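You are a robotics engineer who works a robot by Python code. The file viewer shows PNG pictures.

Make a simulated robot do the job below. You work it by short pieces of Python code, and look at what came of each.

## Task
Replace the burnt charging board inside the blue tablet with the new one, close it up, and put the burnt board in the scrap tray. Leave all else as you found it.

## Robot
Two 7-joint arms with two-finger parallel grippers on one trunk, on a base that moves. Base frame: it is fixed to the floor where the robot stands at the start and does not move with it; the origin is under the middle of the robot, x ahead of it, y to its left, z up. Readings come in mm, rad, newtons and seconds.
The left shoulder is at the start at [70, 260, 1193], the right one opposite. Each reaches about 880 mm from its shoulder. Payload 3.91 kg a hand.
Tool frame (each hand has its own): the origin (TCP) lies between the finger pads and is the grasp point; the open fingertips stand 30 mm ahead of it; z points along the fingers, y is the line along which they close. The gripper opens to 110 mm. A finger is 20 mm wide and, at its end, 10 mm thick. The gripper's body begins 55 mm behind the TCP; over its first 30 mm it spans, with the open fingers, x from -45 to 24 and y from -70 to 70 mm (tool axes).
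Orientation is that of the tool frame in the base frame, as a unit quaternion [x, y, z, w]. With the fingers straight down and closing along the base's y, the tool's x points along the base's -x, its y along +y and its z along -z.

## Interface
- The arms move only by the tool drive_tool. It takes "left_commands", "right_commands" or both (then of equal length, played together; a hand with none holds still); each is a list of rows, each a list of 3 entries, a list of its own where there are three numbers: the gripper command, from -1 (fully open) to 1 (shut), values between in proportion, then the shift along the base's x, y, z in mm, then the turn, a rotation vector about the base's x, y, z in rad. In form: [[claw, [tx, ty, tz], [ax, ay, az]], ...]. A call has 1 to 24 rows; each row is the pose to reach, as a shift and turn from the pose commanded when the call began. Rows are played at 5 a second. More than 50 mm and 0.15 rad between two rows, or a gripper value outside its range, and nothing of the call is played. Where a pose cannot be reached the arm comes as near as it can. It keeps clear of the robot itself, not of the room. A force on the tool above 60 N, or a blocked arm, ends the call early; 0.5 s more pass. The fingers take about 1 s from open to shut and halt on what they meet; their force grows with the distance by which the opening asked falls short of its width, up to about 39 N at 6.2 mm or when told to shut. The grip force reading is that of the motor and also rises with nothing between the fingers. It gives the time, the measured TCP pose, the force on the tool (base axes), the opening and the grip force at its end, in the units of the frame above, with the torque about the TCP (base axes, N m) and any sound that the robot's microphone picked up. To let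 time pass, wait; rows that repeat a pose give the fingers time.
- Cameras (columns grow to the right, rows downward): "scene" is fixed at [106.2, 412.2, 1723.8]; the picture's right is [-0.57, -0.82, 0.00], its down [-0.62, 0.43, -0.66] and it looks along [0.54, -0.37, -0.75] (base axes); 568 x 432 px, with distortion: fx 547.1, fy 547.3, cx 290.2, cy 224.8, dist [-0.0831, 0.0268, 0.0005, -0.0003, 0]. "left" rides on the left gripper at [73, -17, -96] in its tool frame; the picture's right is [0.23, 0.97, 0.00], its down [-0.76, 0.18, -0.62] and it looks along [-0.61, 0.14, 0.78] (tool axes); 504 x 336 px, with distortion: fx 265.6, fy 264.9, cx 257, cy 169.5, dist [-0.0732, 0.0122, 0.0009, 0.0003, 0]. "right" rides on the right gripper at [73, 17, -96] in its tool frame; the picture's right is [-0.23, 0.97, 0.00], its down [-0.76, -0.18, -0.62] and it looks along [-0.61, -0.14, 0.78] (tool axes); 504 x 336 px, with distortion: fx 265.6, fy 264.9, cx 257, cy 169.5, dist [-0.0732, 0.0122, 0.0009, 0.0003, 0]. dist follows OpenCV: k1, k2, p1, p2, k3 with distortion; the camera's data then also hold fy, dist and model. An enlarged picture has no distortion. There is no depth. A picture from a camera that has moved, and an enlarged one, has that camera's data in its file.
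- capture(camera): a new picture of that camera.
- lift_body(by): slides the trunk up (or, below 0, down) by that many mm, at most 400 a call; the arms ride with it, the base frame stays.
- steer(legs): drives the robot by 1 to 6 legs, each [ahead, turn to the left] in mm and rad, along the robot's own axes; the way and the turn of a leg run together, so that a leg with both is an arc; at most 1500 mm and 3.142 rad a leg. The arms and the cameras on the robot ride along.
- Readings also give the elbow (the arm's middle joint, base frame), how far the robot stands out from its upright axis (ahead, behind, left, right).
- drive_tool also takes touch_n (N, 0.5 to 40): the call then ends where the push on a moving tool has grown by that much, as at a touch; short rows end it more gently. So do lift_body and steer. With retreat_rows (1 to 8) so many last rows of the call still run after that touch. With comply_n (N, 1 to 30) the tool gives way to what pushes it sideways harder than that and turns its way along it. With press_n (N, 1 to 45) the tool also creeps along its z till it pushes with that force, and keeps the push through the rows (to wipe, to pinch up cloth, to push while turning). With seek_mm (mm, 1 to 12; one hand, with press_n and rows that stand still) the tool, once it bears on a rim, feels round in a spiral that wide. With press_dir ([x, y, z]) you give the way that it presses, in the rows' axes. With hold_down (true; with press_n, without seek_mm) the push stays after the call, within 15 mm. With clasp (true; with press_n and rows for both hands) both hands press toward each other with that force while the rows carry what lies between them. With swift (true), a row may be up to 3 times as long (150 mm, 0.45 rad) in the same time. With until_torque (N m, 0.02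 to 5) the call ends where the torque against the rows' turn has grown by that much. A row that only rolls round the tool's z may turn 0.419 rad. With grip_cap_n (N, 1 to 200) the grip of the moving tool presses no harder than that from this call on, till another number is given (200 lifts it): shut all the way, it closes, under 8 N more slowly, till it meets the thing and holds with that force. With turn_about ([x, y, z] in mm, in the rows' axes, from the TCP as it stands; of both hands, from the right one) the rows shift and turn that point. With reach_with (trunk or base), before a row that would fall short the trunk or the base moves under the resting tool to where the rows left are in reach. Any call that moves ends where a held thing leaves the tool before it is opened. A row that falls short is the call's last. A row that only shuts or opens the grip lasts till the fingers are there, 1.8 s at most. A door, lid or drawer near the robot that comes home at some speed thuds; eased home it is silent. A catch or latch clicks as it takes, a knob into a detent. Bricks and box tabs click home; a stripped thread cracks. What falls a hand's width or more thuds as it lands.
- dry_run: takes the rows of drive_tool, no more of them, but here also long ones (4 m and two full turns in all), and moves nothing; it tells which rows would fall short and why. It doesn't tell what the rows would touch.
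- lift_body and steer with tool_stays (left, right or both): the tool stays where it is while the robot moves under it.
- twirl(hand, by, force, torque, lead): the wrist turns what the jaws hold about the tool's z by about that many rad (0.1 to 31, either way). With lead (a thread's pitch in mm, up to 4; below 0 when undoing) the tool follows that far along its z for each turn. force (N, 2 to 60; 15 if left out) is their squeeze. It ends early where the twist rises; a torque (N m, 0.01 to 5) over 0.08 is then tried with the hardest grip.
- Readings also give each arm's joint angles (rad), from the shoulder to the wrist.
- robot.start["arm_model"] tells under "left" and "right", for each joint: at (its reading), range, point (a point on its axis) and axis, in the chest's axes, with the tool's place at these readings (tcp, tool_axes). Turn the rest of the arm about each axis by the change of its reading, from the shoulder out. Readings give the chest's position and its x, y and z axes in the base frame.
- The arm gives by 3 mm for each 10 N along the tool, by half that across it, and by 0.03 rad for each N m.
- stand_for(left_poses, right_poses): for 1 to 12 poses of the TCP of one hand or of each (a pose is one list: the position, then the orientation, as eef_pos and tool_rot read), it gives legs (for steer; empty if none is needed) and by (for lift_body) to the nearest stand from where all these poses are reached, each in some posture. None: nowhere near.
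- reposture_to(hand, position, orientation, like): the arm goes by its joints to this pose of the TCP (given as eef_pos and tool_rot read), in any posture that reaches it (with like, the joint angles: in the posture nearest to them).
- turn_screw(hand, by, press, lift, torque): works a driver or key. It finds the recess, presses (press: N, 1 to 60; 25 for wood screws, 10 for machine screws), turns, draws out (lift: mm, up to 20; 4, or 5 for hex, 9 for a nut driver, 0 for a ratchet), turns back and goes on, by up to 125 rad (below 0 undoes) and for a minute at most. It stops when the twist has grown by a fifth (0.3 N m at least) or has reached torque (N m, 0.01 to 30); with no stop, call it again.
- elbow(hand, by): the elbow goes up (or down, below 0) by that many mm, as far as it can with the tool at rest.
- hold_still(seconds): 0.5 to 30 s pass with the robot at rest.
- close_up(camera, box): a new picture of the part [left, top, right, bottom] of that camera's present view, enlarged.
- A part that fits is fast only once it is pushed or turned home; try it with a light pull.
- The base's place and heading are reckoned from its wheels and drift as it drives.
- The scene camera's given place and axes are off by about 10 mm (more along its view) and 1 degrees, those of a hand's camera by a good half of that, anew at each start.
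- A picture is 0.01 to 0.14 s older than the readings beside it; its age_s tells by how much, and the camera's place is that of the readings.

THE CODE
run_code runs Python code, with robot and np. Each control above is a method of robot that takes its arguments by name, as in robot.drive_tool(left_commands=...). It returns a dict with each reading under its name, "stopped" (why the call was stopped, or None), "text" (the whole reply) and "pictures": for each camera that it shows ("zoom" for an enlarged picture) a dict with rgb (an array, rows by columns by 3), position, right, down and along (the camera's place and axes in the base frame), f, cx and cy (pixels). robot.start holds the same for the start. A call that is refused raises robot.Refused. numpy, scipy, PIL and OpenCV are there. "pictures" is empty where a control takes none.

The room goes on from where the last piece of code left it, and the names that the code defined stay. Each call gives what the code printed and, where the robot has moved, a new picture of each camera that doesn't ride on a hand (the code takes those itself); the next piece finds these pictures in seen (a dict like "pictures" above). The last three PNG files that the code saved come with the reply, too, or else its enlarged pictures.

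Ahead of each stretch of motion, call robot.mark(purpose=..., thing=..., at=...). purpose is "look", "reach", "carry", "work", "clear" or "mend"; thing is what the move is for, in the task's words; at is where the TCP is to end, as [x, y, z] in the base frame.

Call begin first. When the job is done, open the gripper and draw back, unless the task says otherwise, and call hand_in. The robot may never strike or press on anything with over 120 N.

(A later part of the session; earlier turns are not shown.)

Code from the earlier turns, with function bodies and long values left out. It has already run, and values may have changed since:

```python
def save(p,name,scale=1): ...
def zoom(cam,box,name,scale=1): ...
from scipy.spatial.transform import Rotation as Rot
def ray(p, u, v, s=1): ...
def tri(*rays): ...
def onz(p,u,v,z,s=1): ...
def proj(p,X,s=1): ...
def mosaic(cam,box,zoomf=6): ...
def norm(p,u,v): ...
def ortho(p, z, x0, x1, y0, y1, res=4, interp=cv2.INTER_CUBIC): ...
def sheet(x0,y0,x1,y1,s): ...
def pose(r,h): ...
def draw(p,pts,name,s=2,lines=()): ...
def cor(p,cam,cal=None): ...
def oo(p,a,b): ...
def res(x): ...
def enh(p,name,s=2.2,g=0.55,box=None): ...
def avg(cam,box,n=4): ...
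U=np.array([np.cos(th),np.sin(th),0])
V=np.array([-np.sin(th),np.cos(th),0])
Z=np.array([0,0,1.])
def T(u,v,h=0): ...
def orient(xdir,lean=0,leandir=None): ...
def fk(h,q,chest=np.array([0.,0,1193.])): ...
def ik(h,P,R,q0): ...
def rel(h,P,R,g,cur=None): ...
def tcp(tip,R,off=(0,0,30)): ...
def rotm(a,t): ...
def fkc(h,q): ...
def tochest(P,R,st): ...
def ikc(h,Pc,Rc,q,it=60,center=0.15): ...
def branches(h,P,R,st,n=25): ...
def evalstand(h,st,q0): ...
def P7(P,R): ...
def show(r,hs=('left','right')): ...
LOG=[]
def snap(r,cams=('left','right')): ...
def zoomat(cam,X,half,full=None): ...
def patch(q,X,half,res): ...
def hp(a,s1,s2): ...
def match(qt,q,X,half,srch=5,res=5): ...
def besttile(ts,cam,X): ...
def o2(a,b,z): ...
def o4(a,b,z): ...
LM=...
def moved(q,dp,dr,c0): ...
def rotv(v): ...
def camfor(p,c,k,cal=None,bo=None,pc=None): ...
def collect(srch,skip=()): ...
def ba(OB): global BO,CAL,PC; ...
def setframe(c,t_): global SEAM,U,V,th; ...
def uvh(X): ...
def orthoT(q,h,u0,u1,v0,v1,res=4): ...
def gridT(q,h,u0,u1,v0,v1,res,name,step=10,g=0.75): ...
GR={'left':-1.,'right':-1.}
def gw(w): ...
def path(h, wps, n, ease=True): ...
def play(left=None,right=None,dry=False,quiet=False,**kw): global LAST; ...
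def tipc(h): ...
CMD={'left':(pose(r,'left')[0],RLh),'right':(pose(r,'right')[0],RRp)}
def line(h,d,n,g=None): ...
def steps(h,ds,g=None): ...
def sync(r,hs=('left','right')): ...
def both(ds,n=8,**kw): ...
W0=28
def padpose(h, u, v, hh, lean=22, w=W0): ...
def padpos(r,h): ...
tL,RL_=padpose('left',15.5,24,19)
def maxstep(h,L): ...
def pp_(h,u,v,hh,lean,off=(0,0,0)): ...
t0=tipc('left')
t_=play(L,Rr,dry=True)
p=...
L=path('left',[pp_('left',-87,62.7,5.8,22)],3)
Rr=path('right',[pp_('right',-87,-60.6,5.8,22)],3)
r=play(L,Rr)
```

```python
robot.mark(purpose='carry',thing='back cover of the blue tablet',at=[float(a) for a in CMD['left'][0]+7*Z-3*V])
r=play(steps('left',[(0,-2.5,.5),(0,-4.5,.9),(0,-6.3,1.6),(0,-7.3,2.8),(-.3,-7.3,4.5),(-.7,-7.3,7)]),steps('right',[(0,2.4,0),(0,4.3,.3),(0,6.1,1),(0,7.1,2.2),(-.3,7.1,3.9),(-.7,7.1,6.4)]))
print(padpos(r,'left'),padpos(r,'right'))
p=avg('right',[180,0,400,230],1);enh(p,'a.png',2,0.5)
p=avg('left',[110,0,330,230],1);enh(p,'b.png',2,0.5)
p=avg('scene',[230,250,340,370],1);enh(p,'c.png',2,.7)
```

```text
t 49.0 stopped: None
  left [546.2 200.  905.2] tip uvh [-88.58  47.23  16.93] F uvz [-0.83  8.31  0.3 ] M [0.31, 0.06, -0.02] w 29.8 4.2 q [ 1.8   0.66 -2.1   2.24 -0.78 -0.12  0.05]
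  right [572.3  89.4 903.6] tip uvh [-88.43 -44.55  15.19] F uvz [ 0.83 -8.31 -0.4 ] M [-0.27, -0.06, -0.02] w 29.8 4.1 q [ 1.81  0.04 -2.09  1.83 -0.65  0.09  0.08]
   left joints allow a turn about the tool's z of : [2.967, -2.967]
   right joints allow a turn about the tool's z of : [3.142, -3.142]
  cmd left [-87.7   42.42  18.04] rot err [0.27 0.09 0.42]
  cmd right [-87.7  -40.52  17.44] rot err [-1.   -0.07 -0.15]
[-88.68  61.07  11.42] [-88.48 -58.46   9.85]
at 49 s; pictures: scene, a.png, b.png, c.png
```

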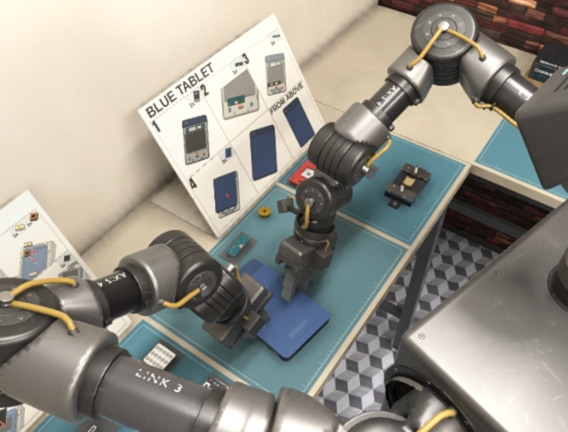

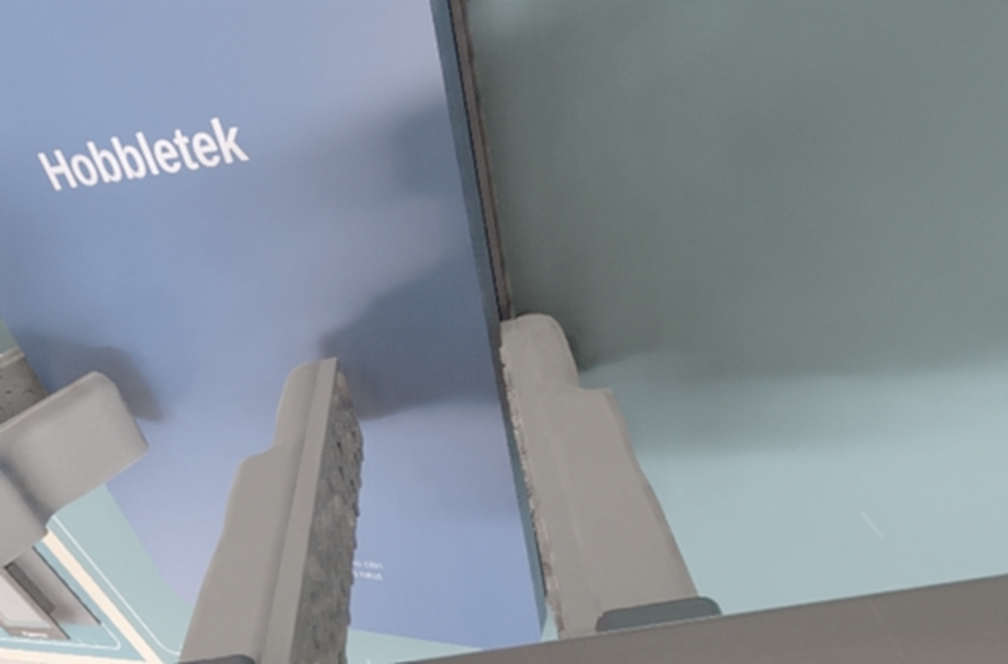

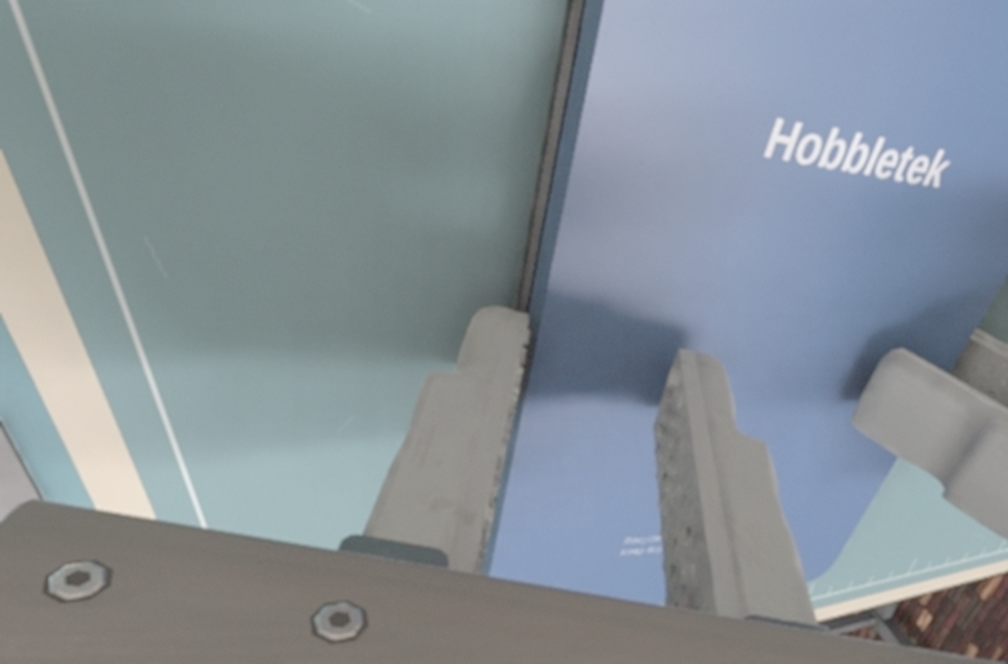

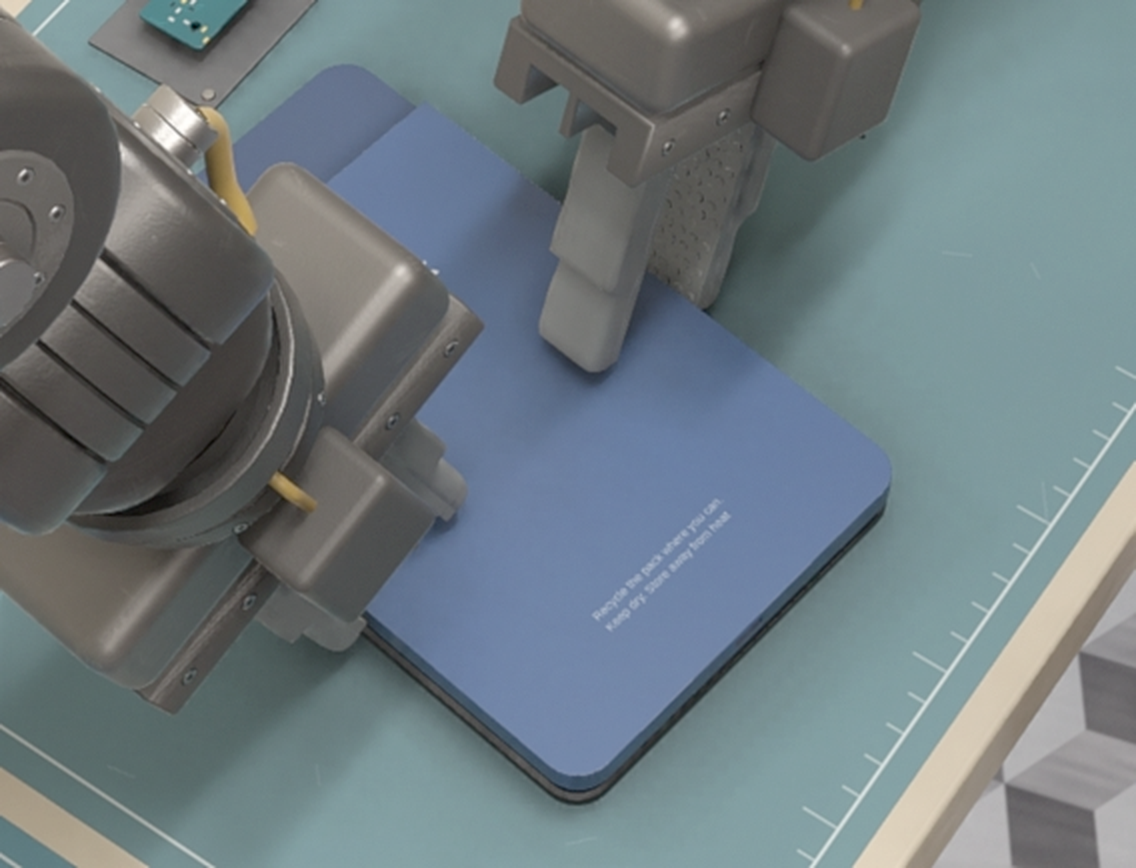

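```python
print(uvh(LM['pk2'][0]),uvh(LM['mcR'][0]),uvh(LM['mcL'][0]))
GRAB={h:CMD[h] for h in CMD}
def mv(h,ds): 
    t0=tipc(h);return [(t0+d[0]*U+d[1]*V+d[2]*Z,CMD[h][1],GR[h],d[3]) for d in ds]
L=path('left',mv('left',[(-5,-2,14,.2),(-30,-80,19,.55),(-34,-145,8,.83),(-34,-147,-5,1)]),18)
Rr=path('right',mv('right',[(-5,-2,15,.2),(-30,-80,20,.55),(-34,-145,9,.83),(-34,-147,-4,1)]),18)
t_=play(L,Rr,dry=True)
if 'every row' in t_:
    robot.mark(purpose='carry',thing='back cover of the blue tablet',at=[float(a) for a in L[-1][0]])
    r=play(L,Rr);print(padpos(r,'left'),padpos(r,'right'))
    d=snap(r);save(d['left'],'a.png',2);save(d['right'],'b.png',2)
    p=avg('scene',[200,230,400,380],1);enh(p,'c.png',2,.8)
```

```text
[ -14.47 -177.14   13.69] [-171.15 -275.34   -0.04] [-226.23  107.03   -0.04]
every row is in reach
t 53.1 stopped: None
  left [546.4  48.7 899.3] tip uvh [-122.79 -100.09   11.  ] F uvz [0.1  9.22 0.2 ] M [0.31, 0.09, -0.02] w 30.1 4.7 q [ 1.76  0.21 -2.02  2.11 -0.78 -0.19  0.39]
  right [574.5 -62.1 901.4] tip uvh [-120.74 -192.64   12.97] F uvz [ 0.46 -9.45 -1.2 ] M [-0.31, -0.08, 0.03] w 30.2 4.7 q [ 1.85  0.42 -2.19  2.1  -0.65  0.03 -0.12]
   left joints allow a turn about the tool's z of : [3.491, -2.618]
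   right joints allow a turn about the tool's z of : [3.142, -2.793]
  cmd left [-121.7  -104.58   13.04] rot err [0.41 0.09 0.3 ]
  cmd right [-121.7  -187.52   13.44] rot err [-1.11 -0.1  -0.03]
[-122.86  -86.1     5.47] [-120.76 -206.75    7.59]
at 53 s; pictures: scene, a.png, b.png, c.png
```

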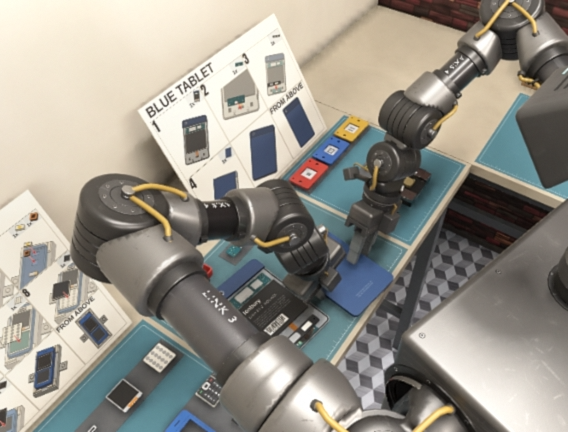

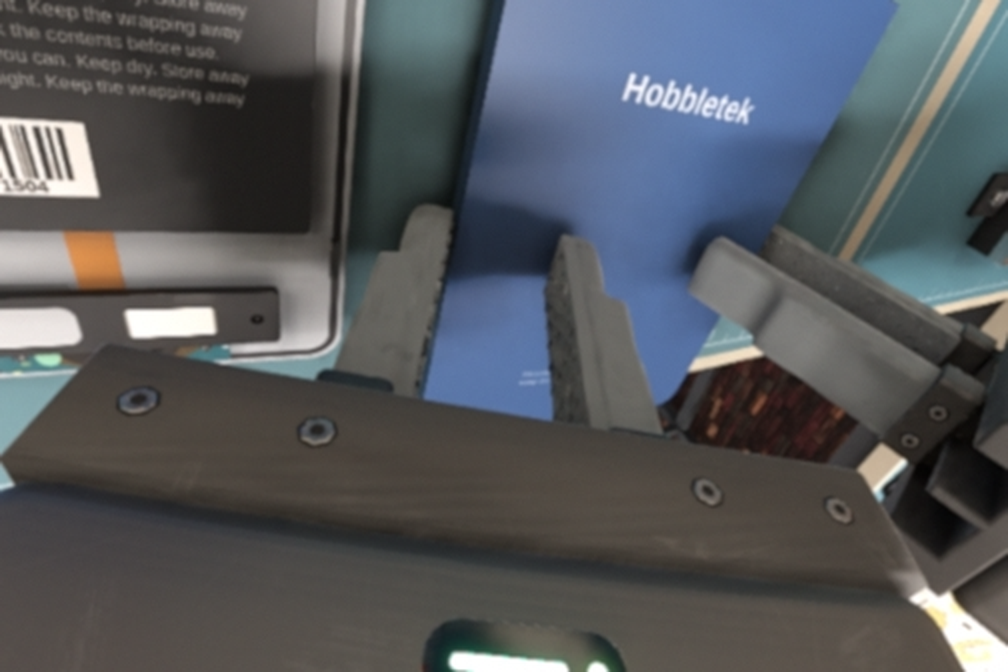

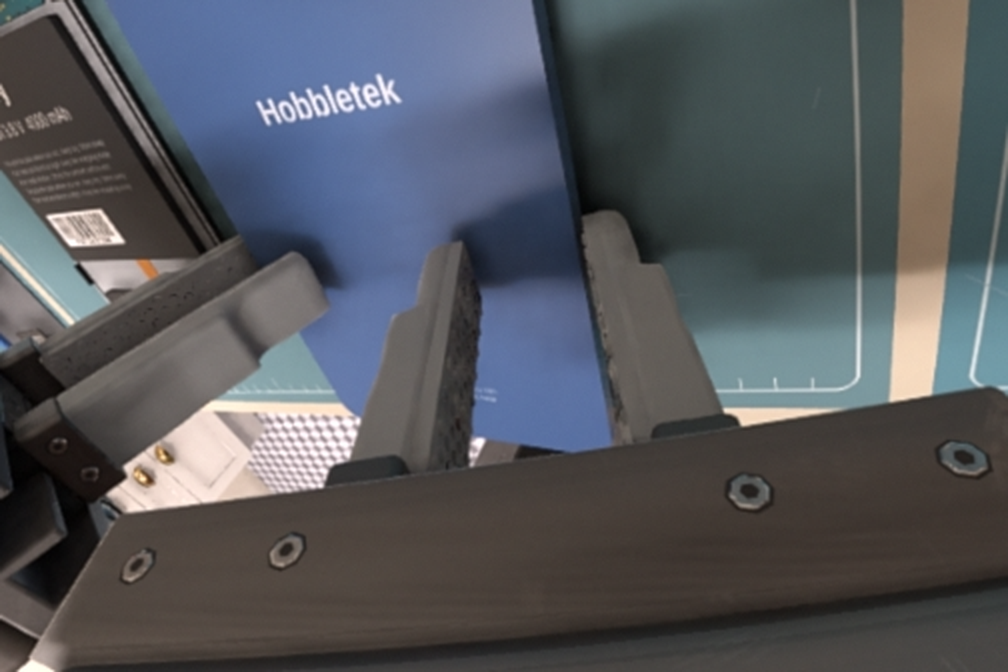

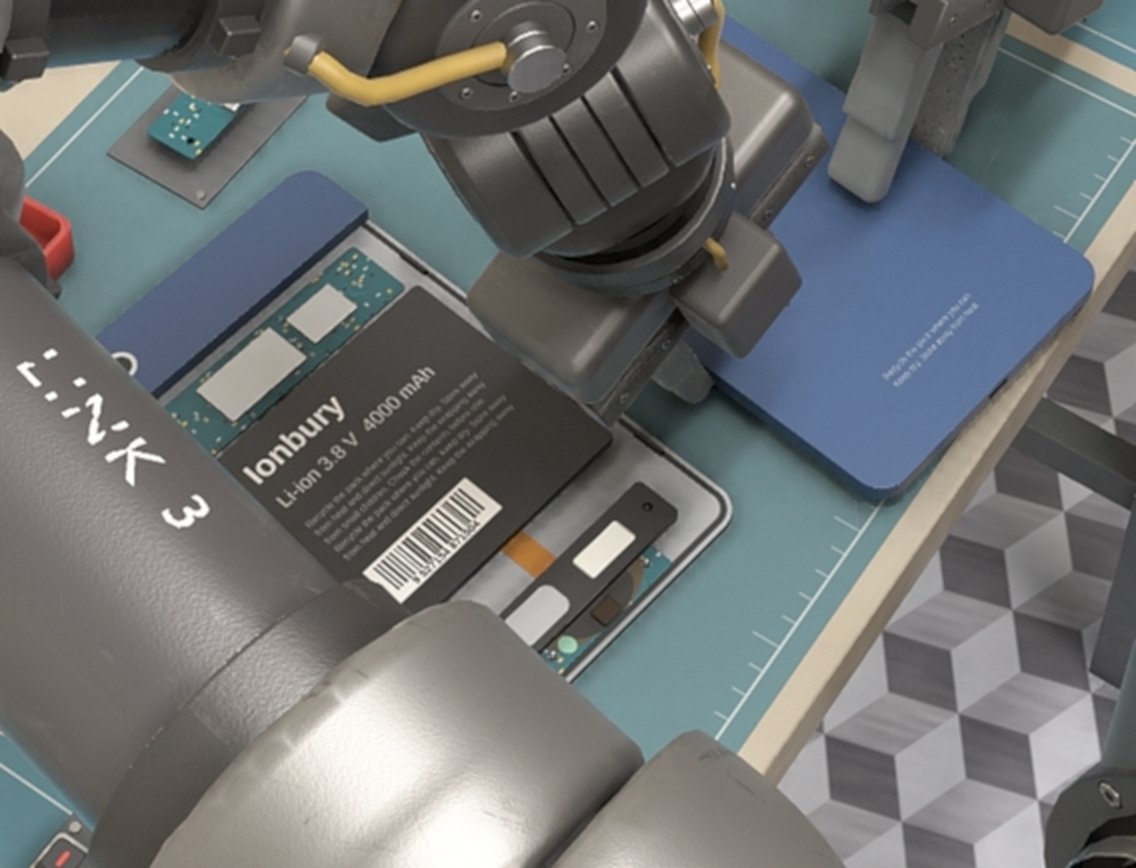

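```python
r=play(steps('left',[(0,0,-1),(0,0,-1.7),(0,0,-1.7)]),steps('right',[(0,0,-2.2),(0,0,-3.8),(0,0,-3.8)]));print(padpos(r,'left'),padpos(r,'right'))
robot.mark(purpose='clear',thing='back cover of the blue tablet',at=[float(a) for a in CMD['left'][0]+8*V])
r=play(steps('left',[(0,2.5,-.5),(0,5.5,-1),(0,8.5,1)]),steps('right',[(0,-2.5,-.5),(0,-5.5,-1),(0,-8.5,1)]));print(padpos(r,'left'),padpos(r,'right'))
s1=zoomat('scene',T(-150,-5,5),55);gridT(cor(s1,'scene'),8,-180,-110,-70,70,8,'a.png')
l1=avg('left',[0,60,190,200],2);gridT(cor(l1,'left'),8,-180,-110,-70,70,8,'b.png');enh(l1,'c.png',2.2,.7)
```

```text
t 53.7 stopped: None
  left [548.2  47.4 900.7] tip uvh [-121.33 -101.77   12.4 ] F uvz [-0.2   7.95  0.5 ] M [0.25, 0.06, -0.02] w 29.6 4.2 q [ 1.75  0.21 -2.02  2.11 -0.78 -0.2   0.38]
  right [573.3 -61.2 896.7] tip uvh [-121.69 -191.38    8.32] F uvz [ 0.19 -8.87  1.  ] M [-0.27, -0.08, -0.04] w 29.8 3.9 q [ 1.84  0.42 -2.19  2.1  -0.65  0.02 -0.13]
   left joints allow a turn about the tool's z of : [3.491, -2.618]
   right joints allow a turn about the tool's z of : [3.142, -2.793]
  cmd left [-121.7  -104.58   11.34] rot err [0.41 0.09 0.3 ]
  cmd right [-121.7  -187.52    9.64] rot err [-0.89 -0.08 -0.04]
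[-121.4   -88.      6.96] [-121.71 -205.28    2.95]
t 54.8 stopped: None
  left [545.   51.3 898.8] tip uvh [-123.57  -97.7    10.69] F uvz [-0.92 -0.4   0.1 ] M [-0.02, -0.03, -0.01] w 28.8 0.1 q [ 1.75  0.24 -2.02  2.13 -0.77 -0.21  0.37]
  right [574.4 -67.  898.4] tip uvh [-121.96 -196.94   10.15] F uvz [-0.22 -0.05 -0.2 ] M [-0.01, 0.02, -0.02] w 28.7 0.0 q [ 1.84  0.45 -2.19  2.1  -0.64  0.03 -0.15]
   left joints allow a turn about the tool's z of : [3.316, -2.618]
   right joints allow a turn about the tool's z of : [3.142, -2.793]
  cmd left [-121.7   -96.08   12.34] rot err [-0.51 -0.18  0.11]
  cmd right [-121.7  -196.02   10.64] rot err [-0.21  0.12 -0.02]
[-123.59  -84.4     5.17] [-121.98 -210.26    4.82]
at 55 s; pictures: scene, a.png, b.png, c.png
```

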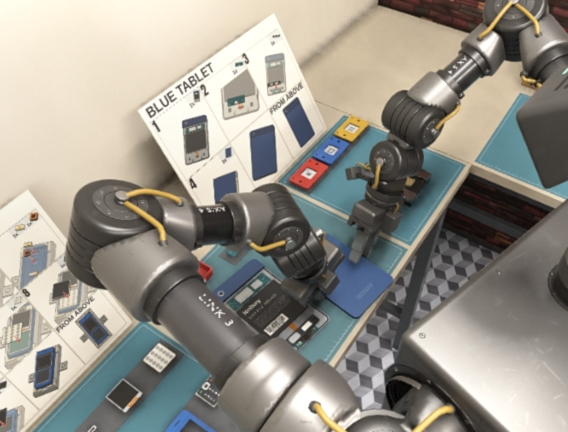

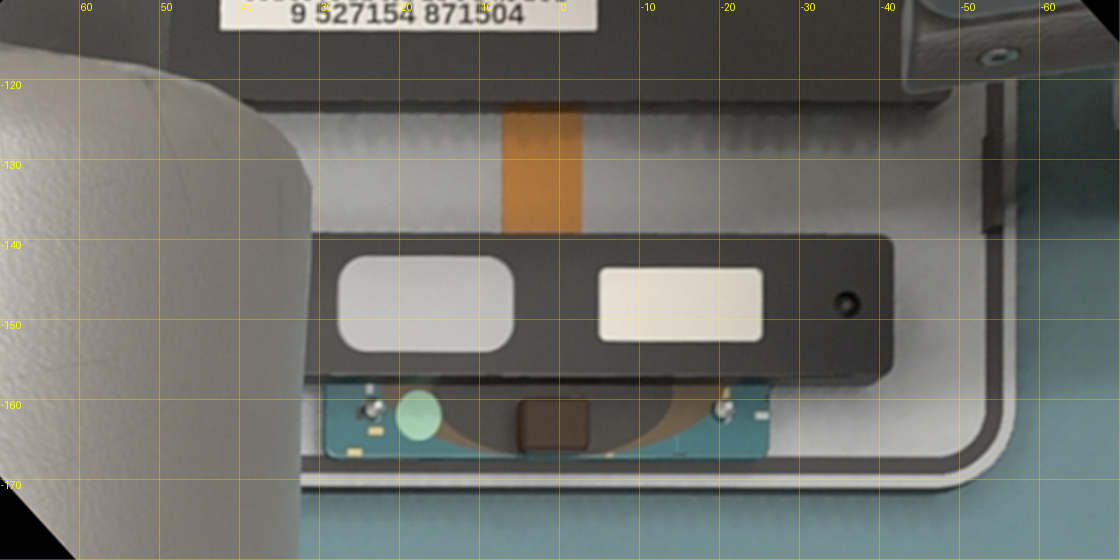

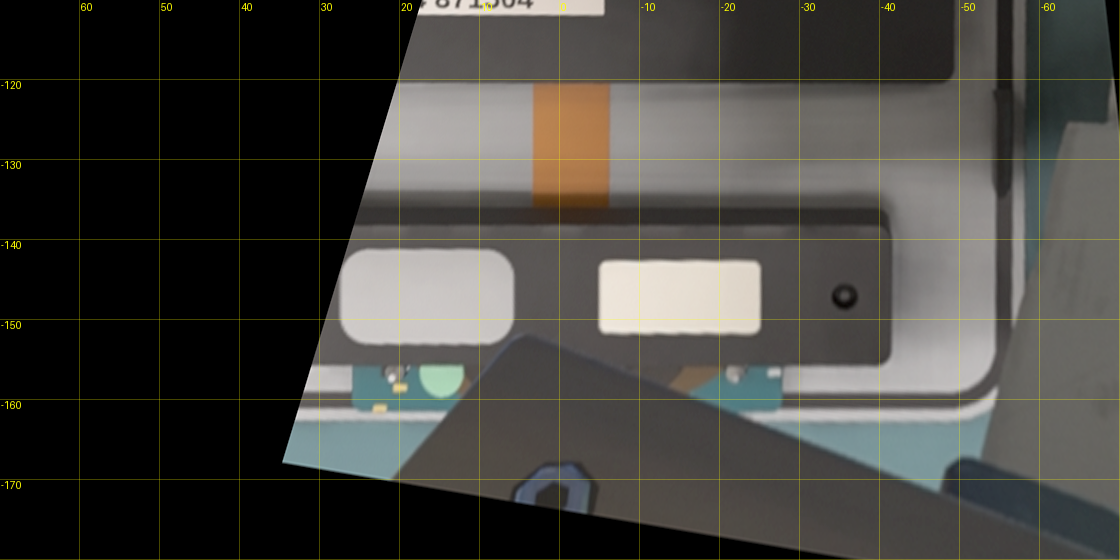

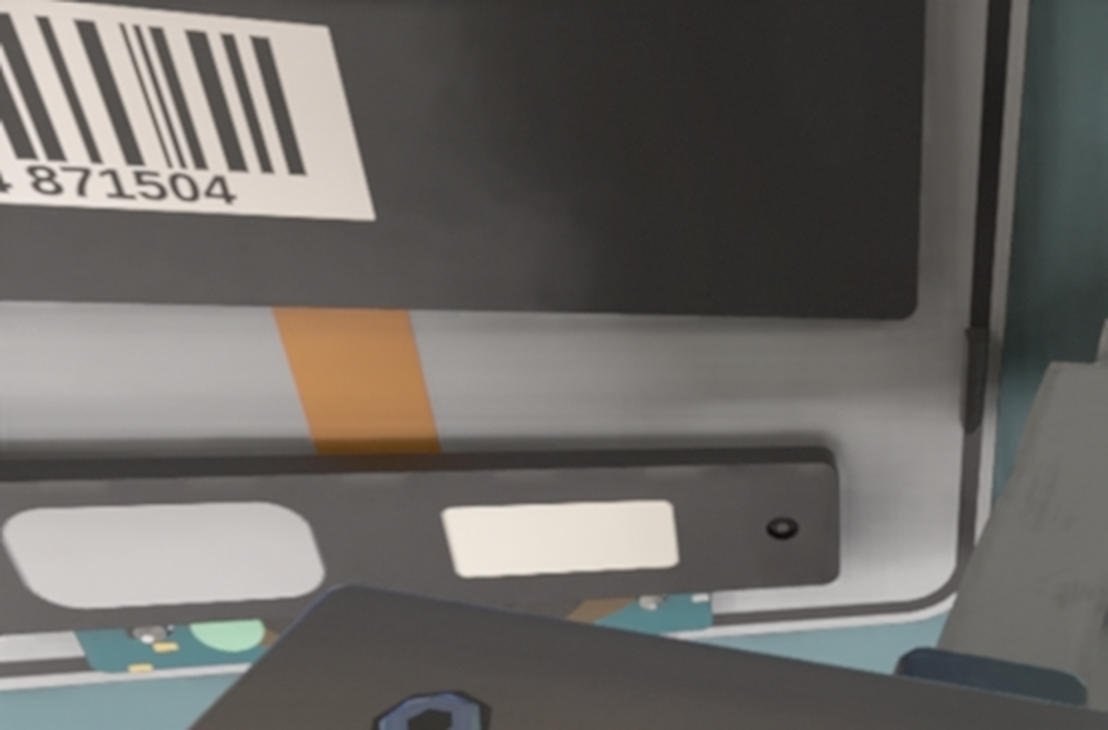

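```python
s2=zoomat('scene',T(-50,0,5),70);gridT(cor(s2,'scene'),6,-125,40,-70,70,5,'a.png')
def gp(a,b,h=8,u1=-110,v1=70,res=8): return T(u1-(b+.5)/res,v1-(a+.5)/res,h)
def rayto(q,X): d=X-q['position'];return q['position'],d/np.linalg.norm(d)
qs,ql=cor(s1,'scene'),cor(l1,'left')
for n,a,b in[('hole',(847,304),(845,297)),('label',(763,340),(761,333)),('brdcomp',(354,452),(380,408)),('brdR',(762,415),(774,372)),('barcode',(597,30),(604,15)),('tab',(992,131),(1003,89))]:
    X,e=tri(rayto(qs,gp(*a)),rayto(ql,gp(*b)));print(n,uvh(X),e)
s3=zoomat('scene',T(-155,-15,5),20);enh(s3,'b.png',2,.7)
```

```text
hole [-147.79  -35.94    7.43] [0.26, 0.26]
label [-152.29  -25.4     7.48] [0.28, 0.28]
brdcomp [-164.98   24.18    3.81] [0.17, 0.17]
brdR [-160.35  -26.88    3.86] [0.31, 0.31]
barcode [-112.96   -5.31    6.2 ] [0.18, 0.18]
tab [-124.3   -56.51    2.75] [0.1, 0.1]
at 55 s; pictures: a.png, b.png
```

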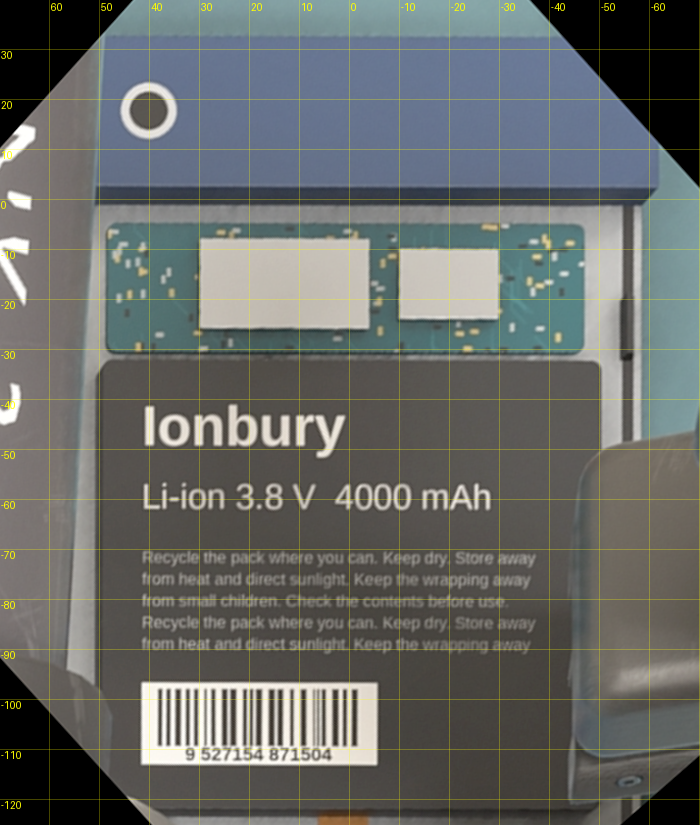

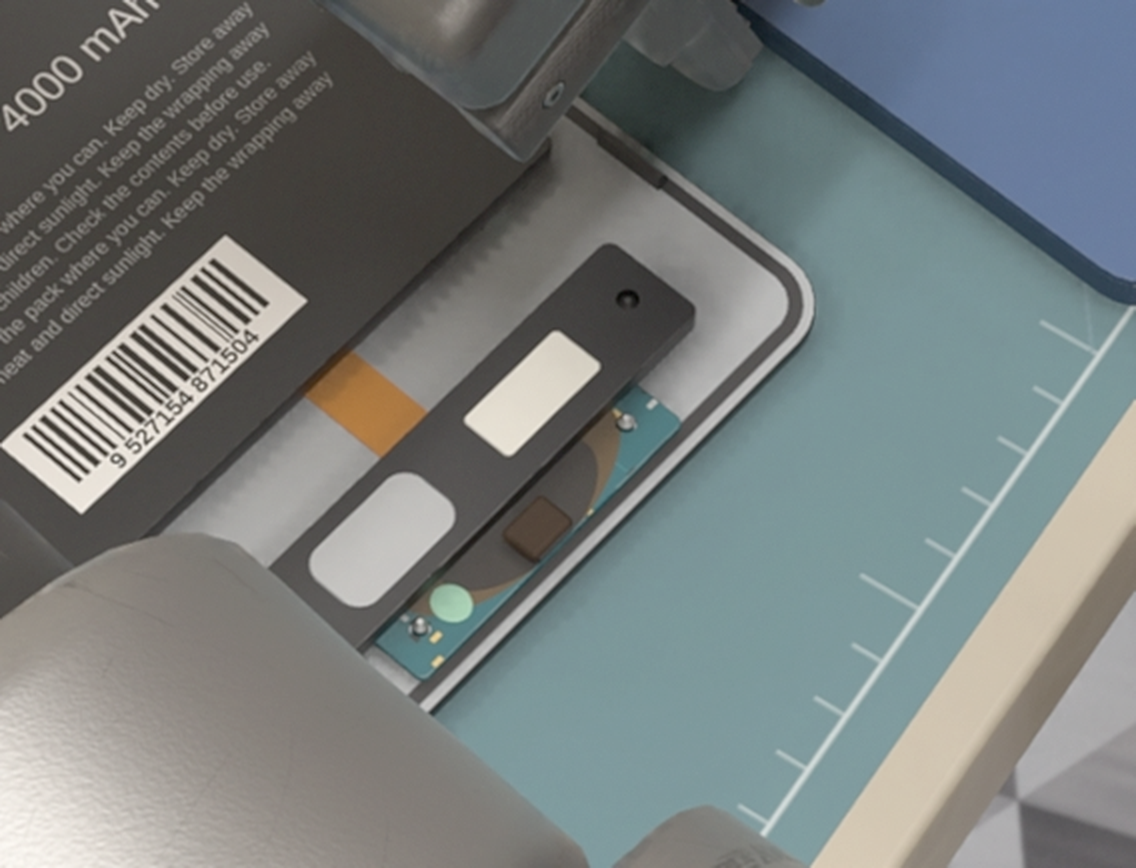

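```python
sync(r)
RD=orient(U);RH=orient(U,35,-V)
L=path('left',[(T(-125,-92,27),orient(U,19,V),gw(32),.2),(T(-145,-18,36),orient(U,3,V),gw(85),.7),(T(-149,0.7,20),RD,gw(93),1)],13)
Rr=path('right',[(T(-115,-196,30),orient(U,24,-V),gw(W0),.2),(T(-35,-125,45),orient(U,33,-V),gw(5),.6),(T(-15,-20,26),RH,1,.88),(T(-14.5,-12,16),RH,1,1)],13)
print(maxstep('left',L),maxstep('right',Rr));t_=play(L,Rr,dry=True)
if 'every row' in t_:
    robot.mark(purpose='reach',thing='speaker bar over the burnt charging board',at=[float(a) for a in tcp(T(-149,.7,4),RD)])
    r=play(L,Rr)
    d=snap(r);save(d['right'],'c.png',1.5)
    l2=avg('left',[140,60,380,220],2);enh(l2,'a.png',2.2,.7);gridT(cor(l2,'left'),7.7,-180,-110,-70,70,8,'b.png')
```

```text
(np.float64(18.588885122526857), 0.06904412208443242) (np.float64(45.417765034075224), 0.04905094404363219)
every row is in reach
t 57.9 stopped: None
  left [500.5 132.  910.3] tip uvh [-148.48    2.6    19.9 ] F uvz [-0.48 -0.3  -0.3 ] M [0.01, 0.0, 0.0] w 93.4 0.0 q [ 1.9   0.13 -2.09  2.25 -1.   -0.02  0.6 ]
  right [639.4 132.5 902.3] tip uvh [-13.1  -11.49  17.25] F uvz [-0.37  0.19  1.2 ] M [0.05, 0.0, 0.0] w 0.1 30.2 q [ 1.67  0.09 -2.03  1.55 -0.52  0.23 -0.15]
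   left joints allow a turn about the tool's z of : [3.491, -2.269]
   right joints allow a turn about the tool's z of : [3.491, -3.142]
  cmd left [-149.     0.7   20. ] rot err [ 0.25 -0.2   0.07]
  cmd right [-14.5 -12.   16. ] rot err [-0.18 -0.28 -0.1 ]
at 58 s; pictures: scene, c.png, a.png, b.png
```

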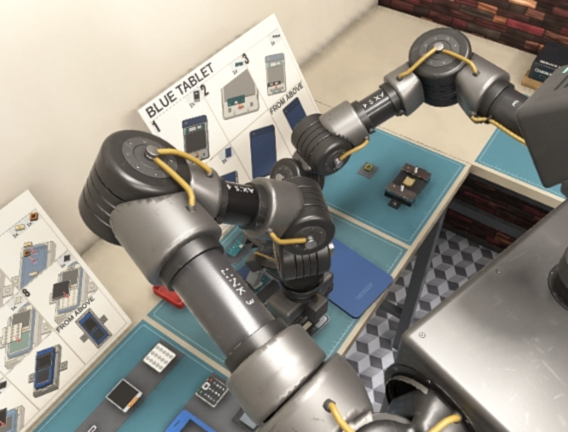

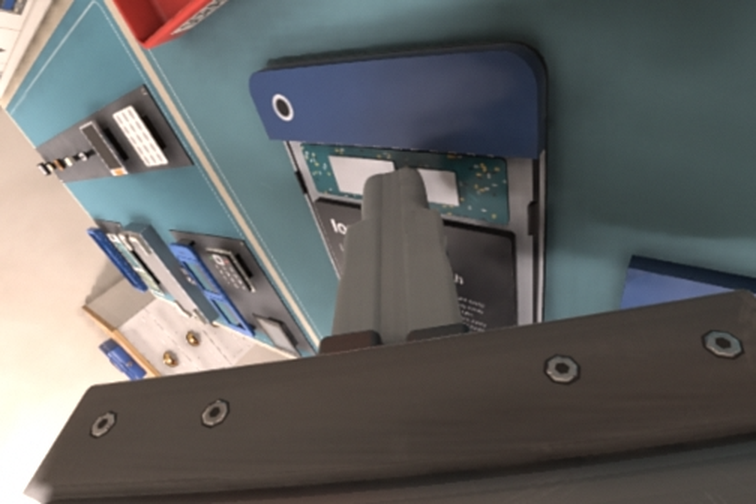

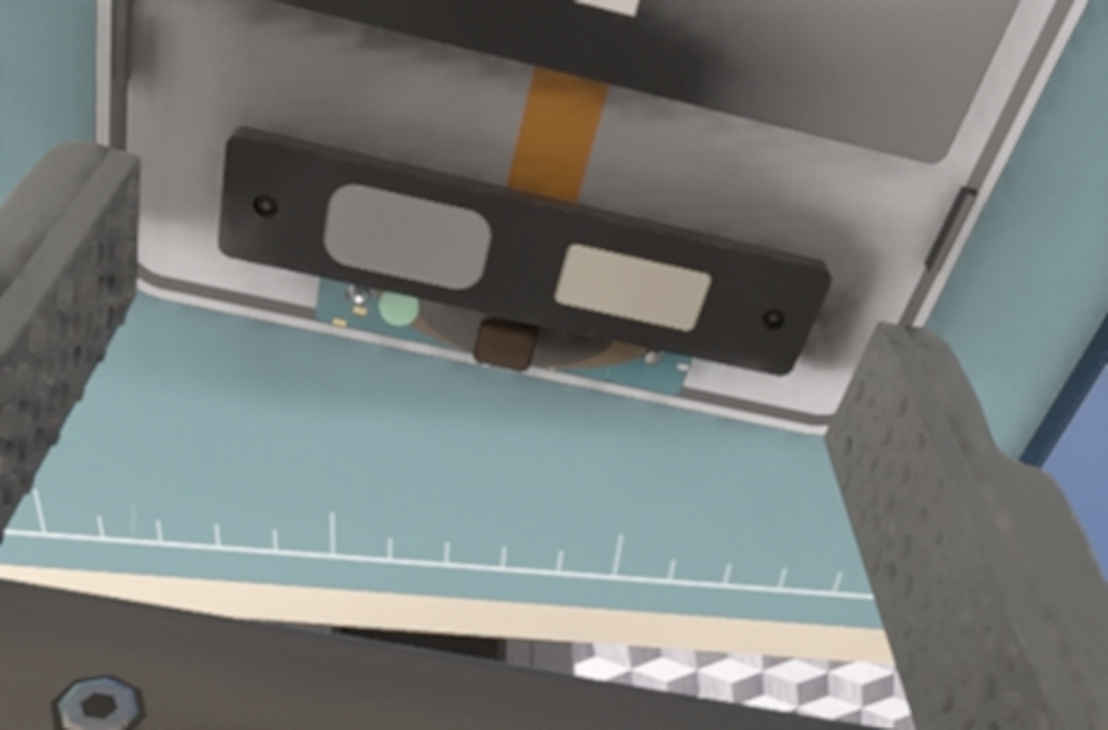

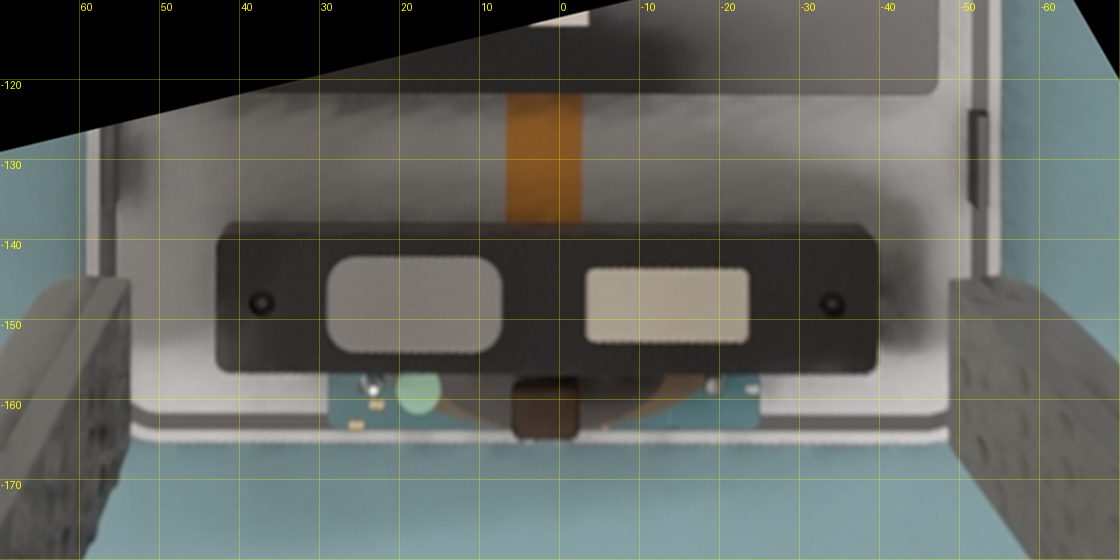

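```python
for h in('left','right'):
    Ms=[];ps_=[]
    for d in LOG:
        P,R=pose(d['r'],h);p=d[h];ps_.append(R.inv().apply(p['position']-P));Ms.append(R.inv()*Rot.from_matrix(np.array([p['right'],p['down'],p['along']]).T))
    print(h,np.array(ps_));M=Rot.concatenate(Ms).mean();print([round(np.degrees((m*M.inv()).magnitude()),2) for m in Ms])
    globals()['NOM_'+h]=(np.median(ps_,0),M)
def toolcam(p,h):
    # the picture's camera in the tool frame
    pos,M=globals()['NOM_'+h];q=dict(p);q['position']=pos;q['right'],q['down'],q['along']=M.as_matrix().T
    q=cor(q,h);q['position']=q['position']+HE[h];return q
HE={'left':np.zeros(3),'right':np.zeros(3)}
def at_pose(p,h,P,R):
    q=toolcam(p,h);q['position']=P+R.apply(q['position'])
    for k in('right','down','along'):q[k]=R.apply(q[k])
    return q
def handview(p,h='left'):  # camera as if the fingertip centre were at u=v=h=0, fingers straight down
    return at_pose(p,h,T(0,0,30),orient(U))
gridT(handview(l2),0,-25,25,-65,65,9,'a.png',5,.6);print(toolcam(l2,'left')['position'],r['left_width'])
```

```text
left [[ 72.9  -17.   -94.3 ]
 [ 70.73 -15.24 -96.06]
 [ 72.66 -18.42 -95.43]
 [ 72.54 -17.4  -95.53]
 [ 71.68 -16.6  -94.25]
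 [ 72.4  -15.9  -95.89]
 [ 72.76 -18.13 -94.79]
 [ 72.69 -15.72 -96.97]
 [ 72.39 -17.23 -94.12]]
[np.float64(0.09), np.float64(0.06), np.float64(0.14), np.float64(0.1), np.float64(0.2), np.float64(0.03), np.float64(0.1), np.float64(0.07), np.float64(0.18)]
right [[ 71.9   16.89 -95.37]
 [ 71.1   17.84 -96.99]
 [ 73.26  18.43 -96.35]
 [ 73.49  17.17 -95.92]
 [ 72.47  16.57 -95.19]
 [ 73.12  15.93 -94.73]
 [ 72.52  18.05 -96.67]
 [ 72.49  17.37 -94.08]
 [ 70.99  16.83 -96.3 ]]
[np.float64(0.17), np.float64(0.05), np.float64(0.11), np.float64(0.17), np.float64(0.13), np.float64(0.22), np.float64(0.09), np.float64(0.14), np.float64(0.17)]
[  74.18  -13.21 -105.44] 93.4
at 58 s; pictures: a.png
```

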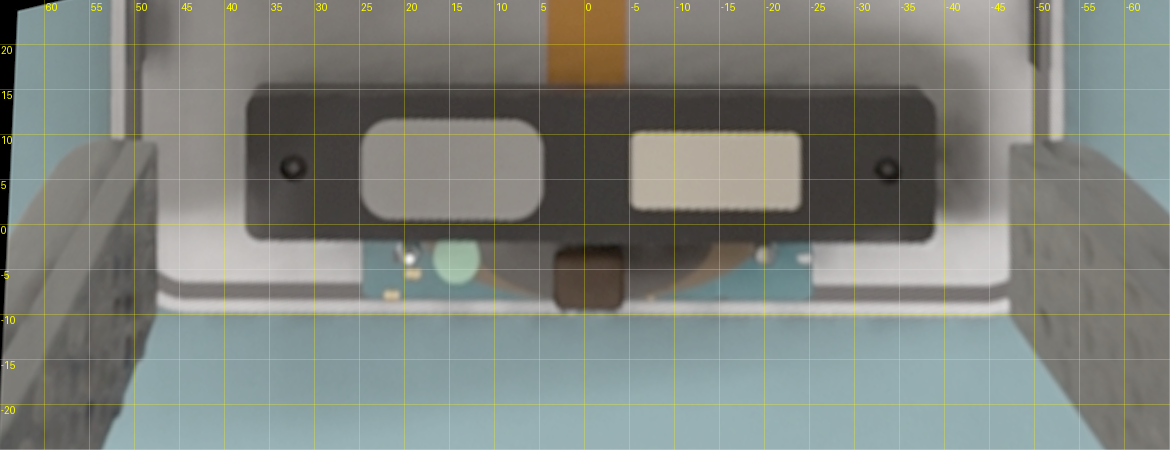

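```python
HE['left']=np.array([.35,.15,0])
robot.mark(purpose='work',thing='blue tablet',at=[float(a) for a in CMD['right'][0]-6*Z])
r=play(right=steps('right',[(-1,0,-2.5),(-1.5,0,-4.5),(-1.5,0,-5),(-1.5,0,-5)]),press_n=28,press_dir=[0,0,-1],hold_down=True)
l2=avg('left',[140,60,380,220],2);gridT(handview(l2),-13,-25,25,-65,65,9,'a.png',5,.6)
save(robot.capture(camera='right')['pictures']['right'],'b.png',1.5)
```

```text
t 59.1 stopped: None
  left [498.6 131.8 911.4] tip uvh [-150.31    2.83   21.  ] F uvz [-0.19 -0.37 -0.5 ] M [-0.01, 0.02, -0.02] w 93.4 0.0 q [ 1.9   0.13 -2.09  2.25 -1.   -0.02  0.6 ]
  right [638.7 131.5 893.2] tip uvh [-13.77 -12.08   8.31] F uvz [-0.27 -4.66 25.9 ] M [0.13, 0.09, 0.05] w 0.1 30.4 q [ 1.65  0.09 -2.04  1.54 -0.5   0.22 -0.17]
   right_still pressing with : 28
   right joints allow a turn about the tool's z of : [3.665, -3.142]
  cmd left [-149.     0.7   20. ] rot err [ 0.27 -0.32  0.07]
  cmd right [-14.06  -9.43   1.42] rot err [ 0.45 -0.68 -0.13]
at 59 s; pictures: scene, a.png, b.png
```

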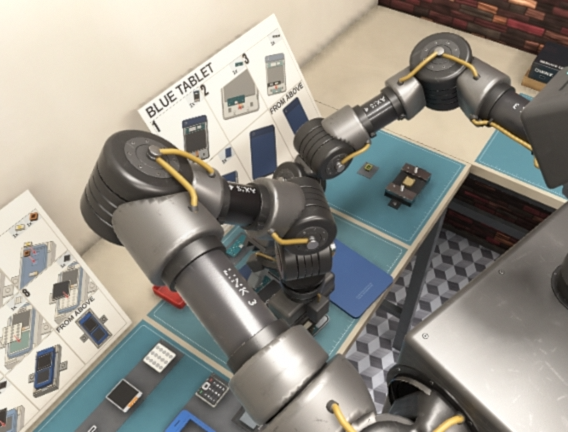

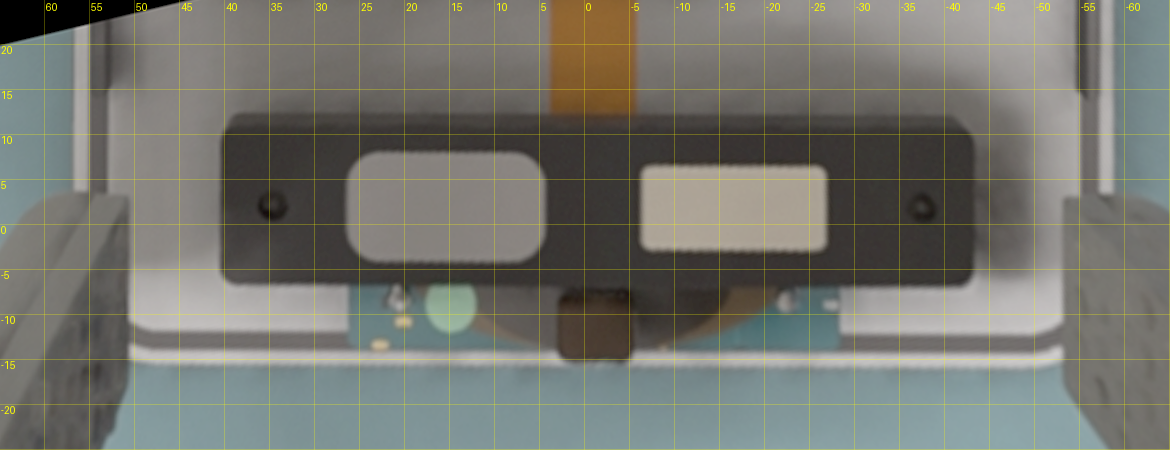

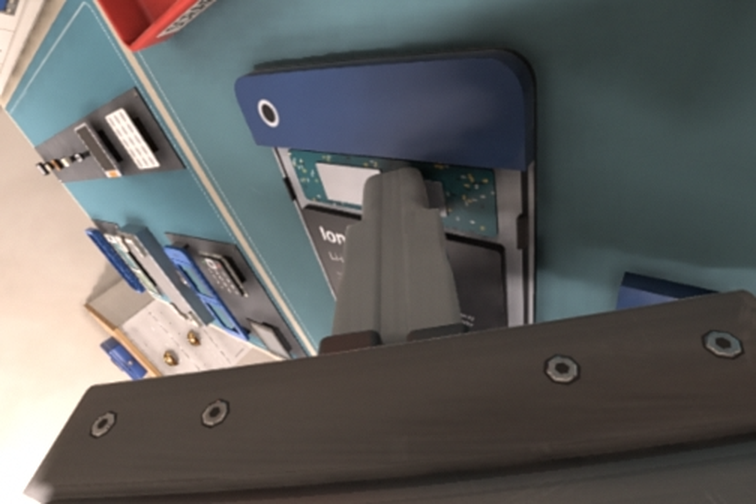

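```python
robot.mark(purpose='reach',thing='speaker bar over the burnt charging board',at=[float(a) for a in CMD['left'][0]-16.7*Z])
r=play(left=steps('left',[(1,-1,-5),(1.7,-1.4,-11),(1.7,-1.4,-15),(1.7,-1.4,-16.7)]))
l3=avg('left',[140,60,380,220],2);gridT(handview(l3),3.7,-25,25,-65,65,9,'a.png',5,.6)
```

```text
t 60.9 stopped: None
  left [503.  131.1 896.5] tip uvh [-146.19    1.15    6.1 ] F uvz [-0.34 -0.13  0.9 ] M [-0.01, 0.0, -0.01] w 93.4 0.0 q [ 1.86  0.13 -2.11  2.22 -1.   -0.05  0.58]
  right [638.7 131.6 893.1] tip uvh [-13.69 -11.92   8.25] F uvz [ 0.17 -3.22 27.3 ] M [0.13, 0.05, 0.04] w 0.1 30.2 q [ 1.65  0.09 -2.03  1.54 -0.5   0.22 -0.17]
   right_still pressing with : 28
   left joints allow a turn about the tool's z of : [3.491, -2.443]
  cmd left [-147.3   -0.7    3.3] rot err [ 0.27 -0.32  0.07]
  cmd right [-14.06  -9.43   1.42] rot err [ 0.61 -0.78 -0.16]
at 61 s; pictures: scene, a.png
```

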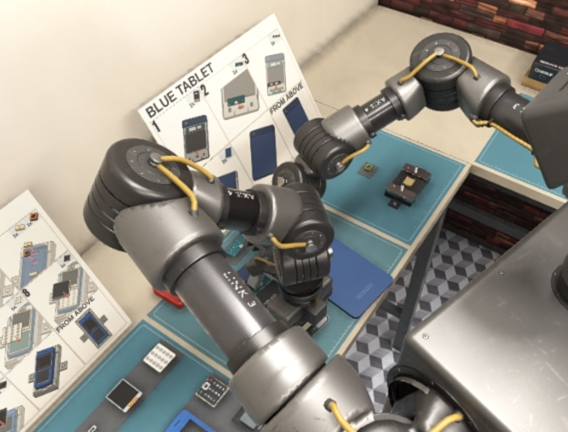

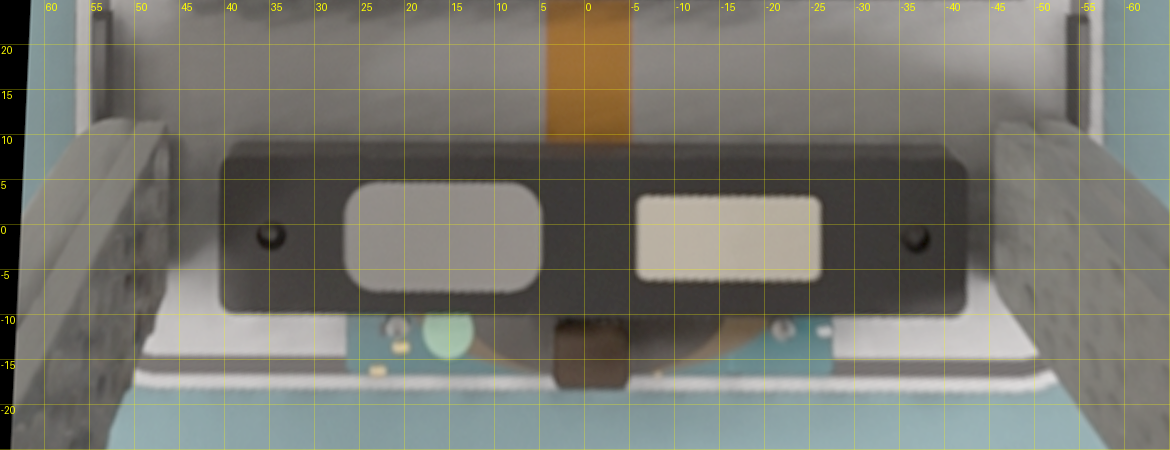

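```python
L=steps('left',[(-1,-.7,-.7),(-1.4,-.9,-1),(-1.4,-.9,-1)]);L=[(P,R,g) for (P,R,_),g in zip(L,(gw(90),gw(87),1))]
r=play(left=L,grip_cap_n=20)
l3=avg('left',[140,60,380,220],2);gridT(handview(l3),3.7,-25,25,-65,65,9,'a.png',5,.6)
```

```text
t 62.3 stopped: None
  left [500.9 128.9 894. ] tip uvh [-148.73   -0.45    3.6 ] F uvz [1.31 1.23 1.6 ] M [0.01, -0.01, 0.0] w 83.8 18.6 q [ 1.86  0.12 -2.11  2.22 -1.01 -0.06  0.58]
  right [638.7 131.7 893.1] tip uvh [-13.67 -11.83   8.25] F uvz [-0.86 -4.11 26.3 ] M [0.14, 0.1, 0.05] w 0.1 29.7 q [ 1.65  0.09 -2.03  1.54 -0.5   0.22 -0.17]
   right_still pressing with : 28
   left joints allow a turn about the tool's z of : [3.491, -2.443]
   heard : pop
  cmd left [-148.7   -1.6    2.3] rot err [ 0.38 -0.3   0.07]
  cmd right [-14.06  -9.43   1.42] rot err [ 0.61 -0.78 -0.16]
at 62 s; pictures: scene, a.png
```

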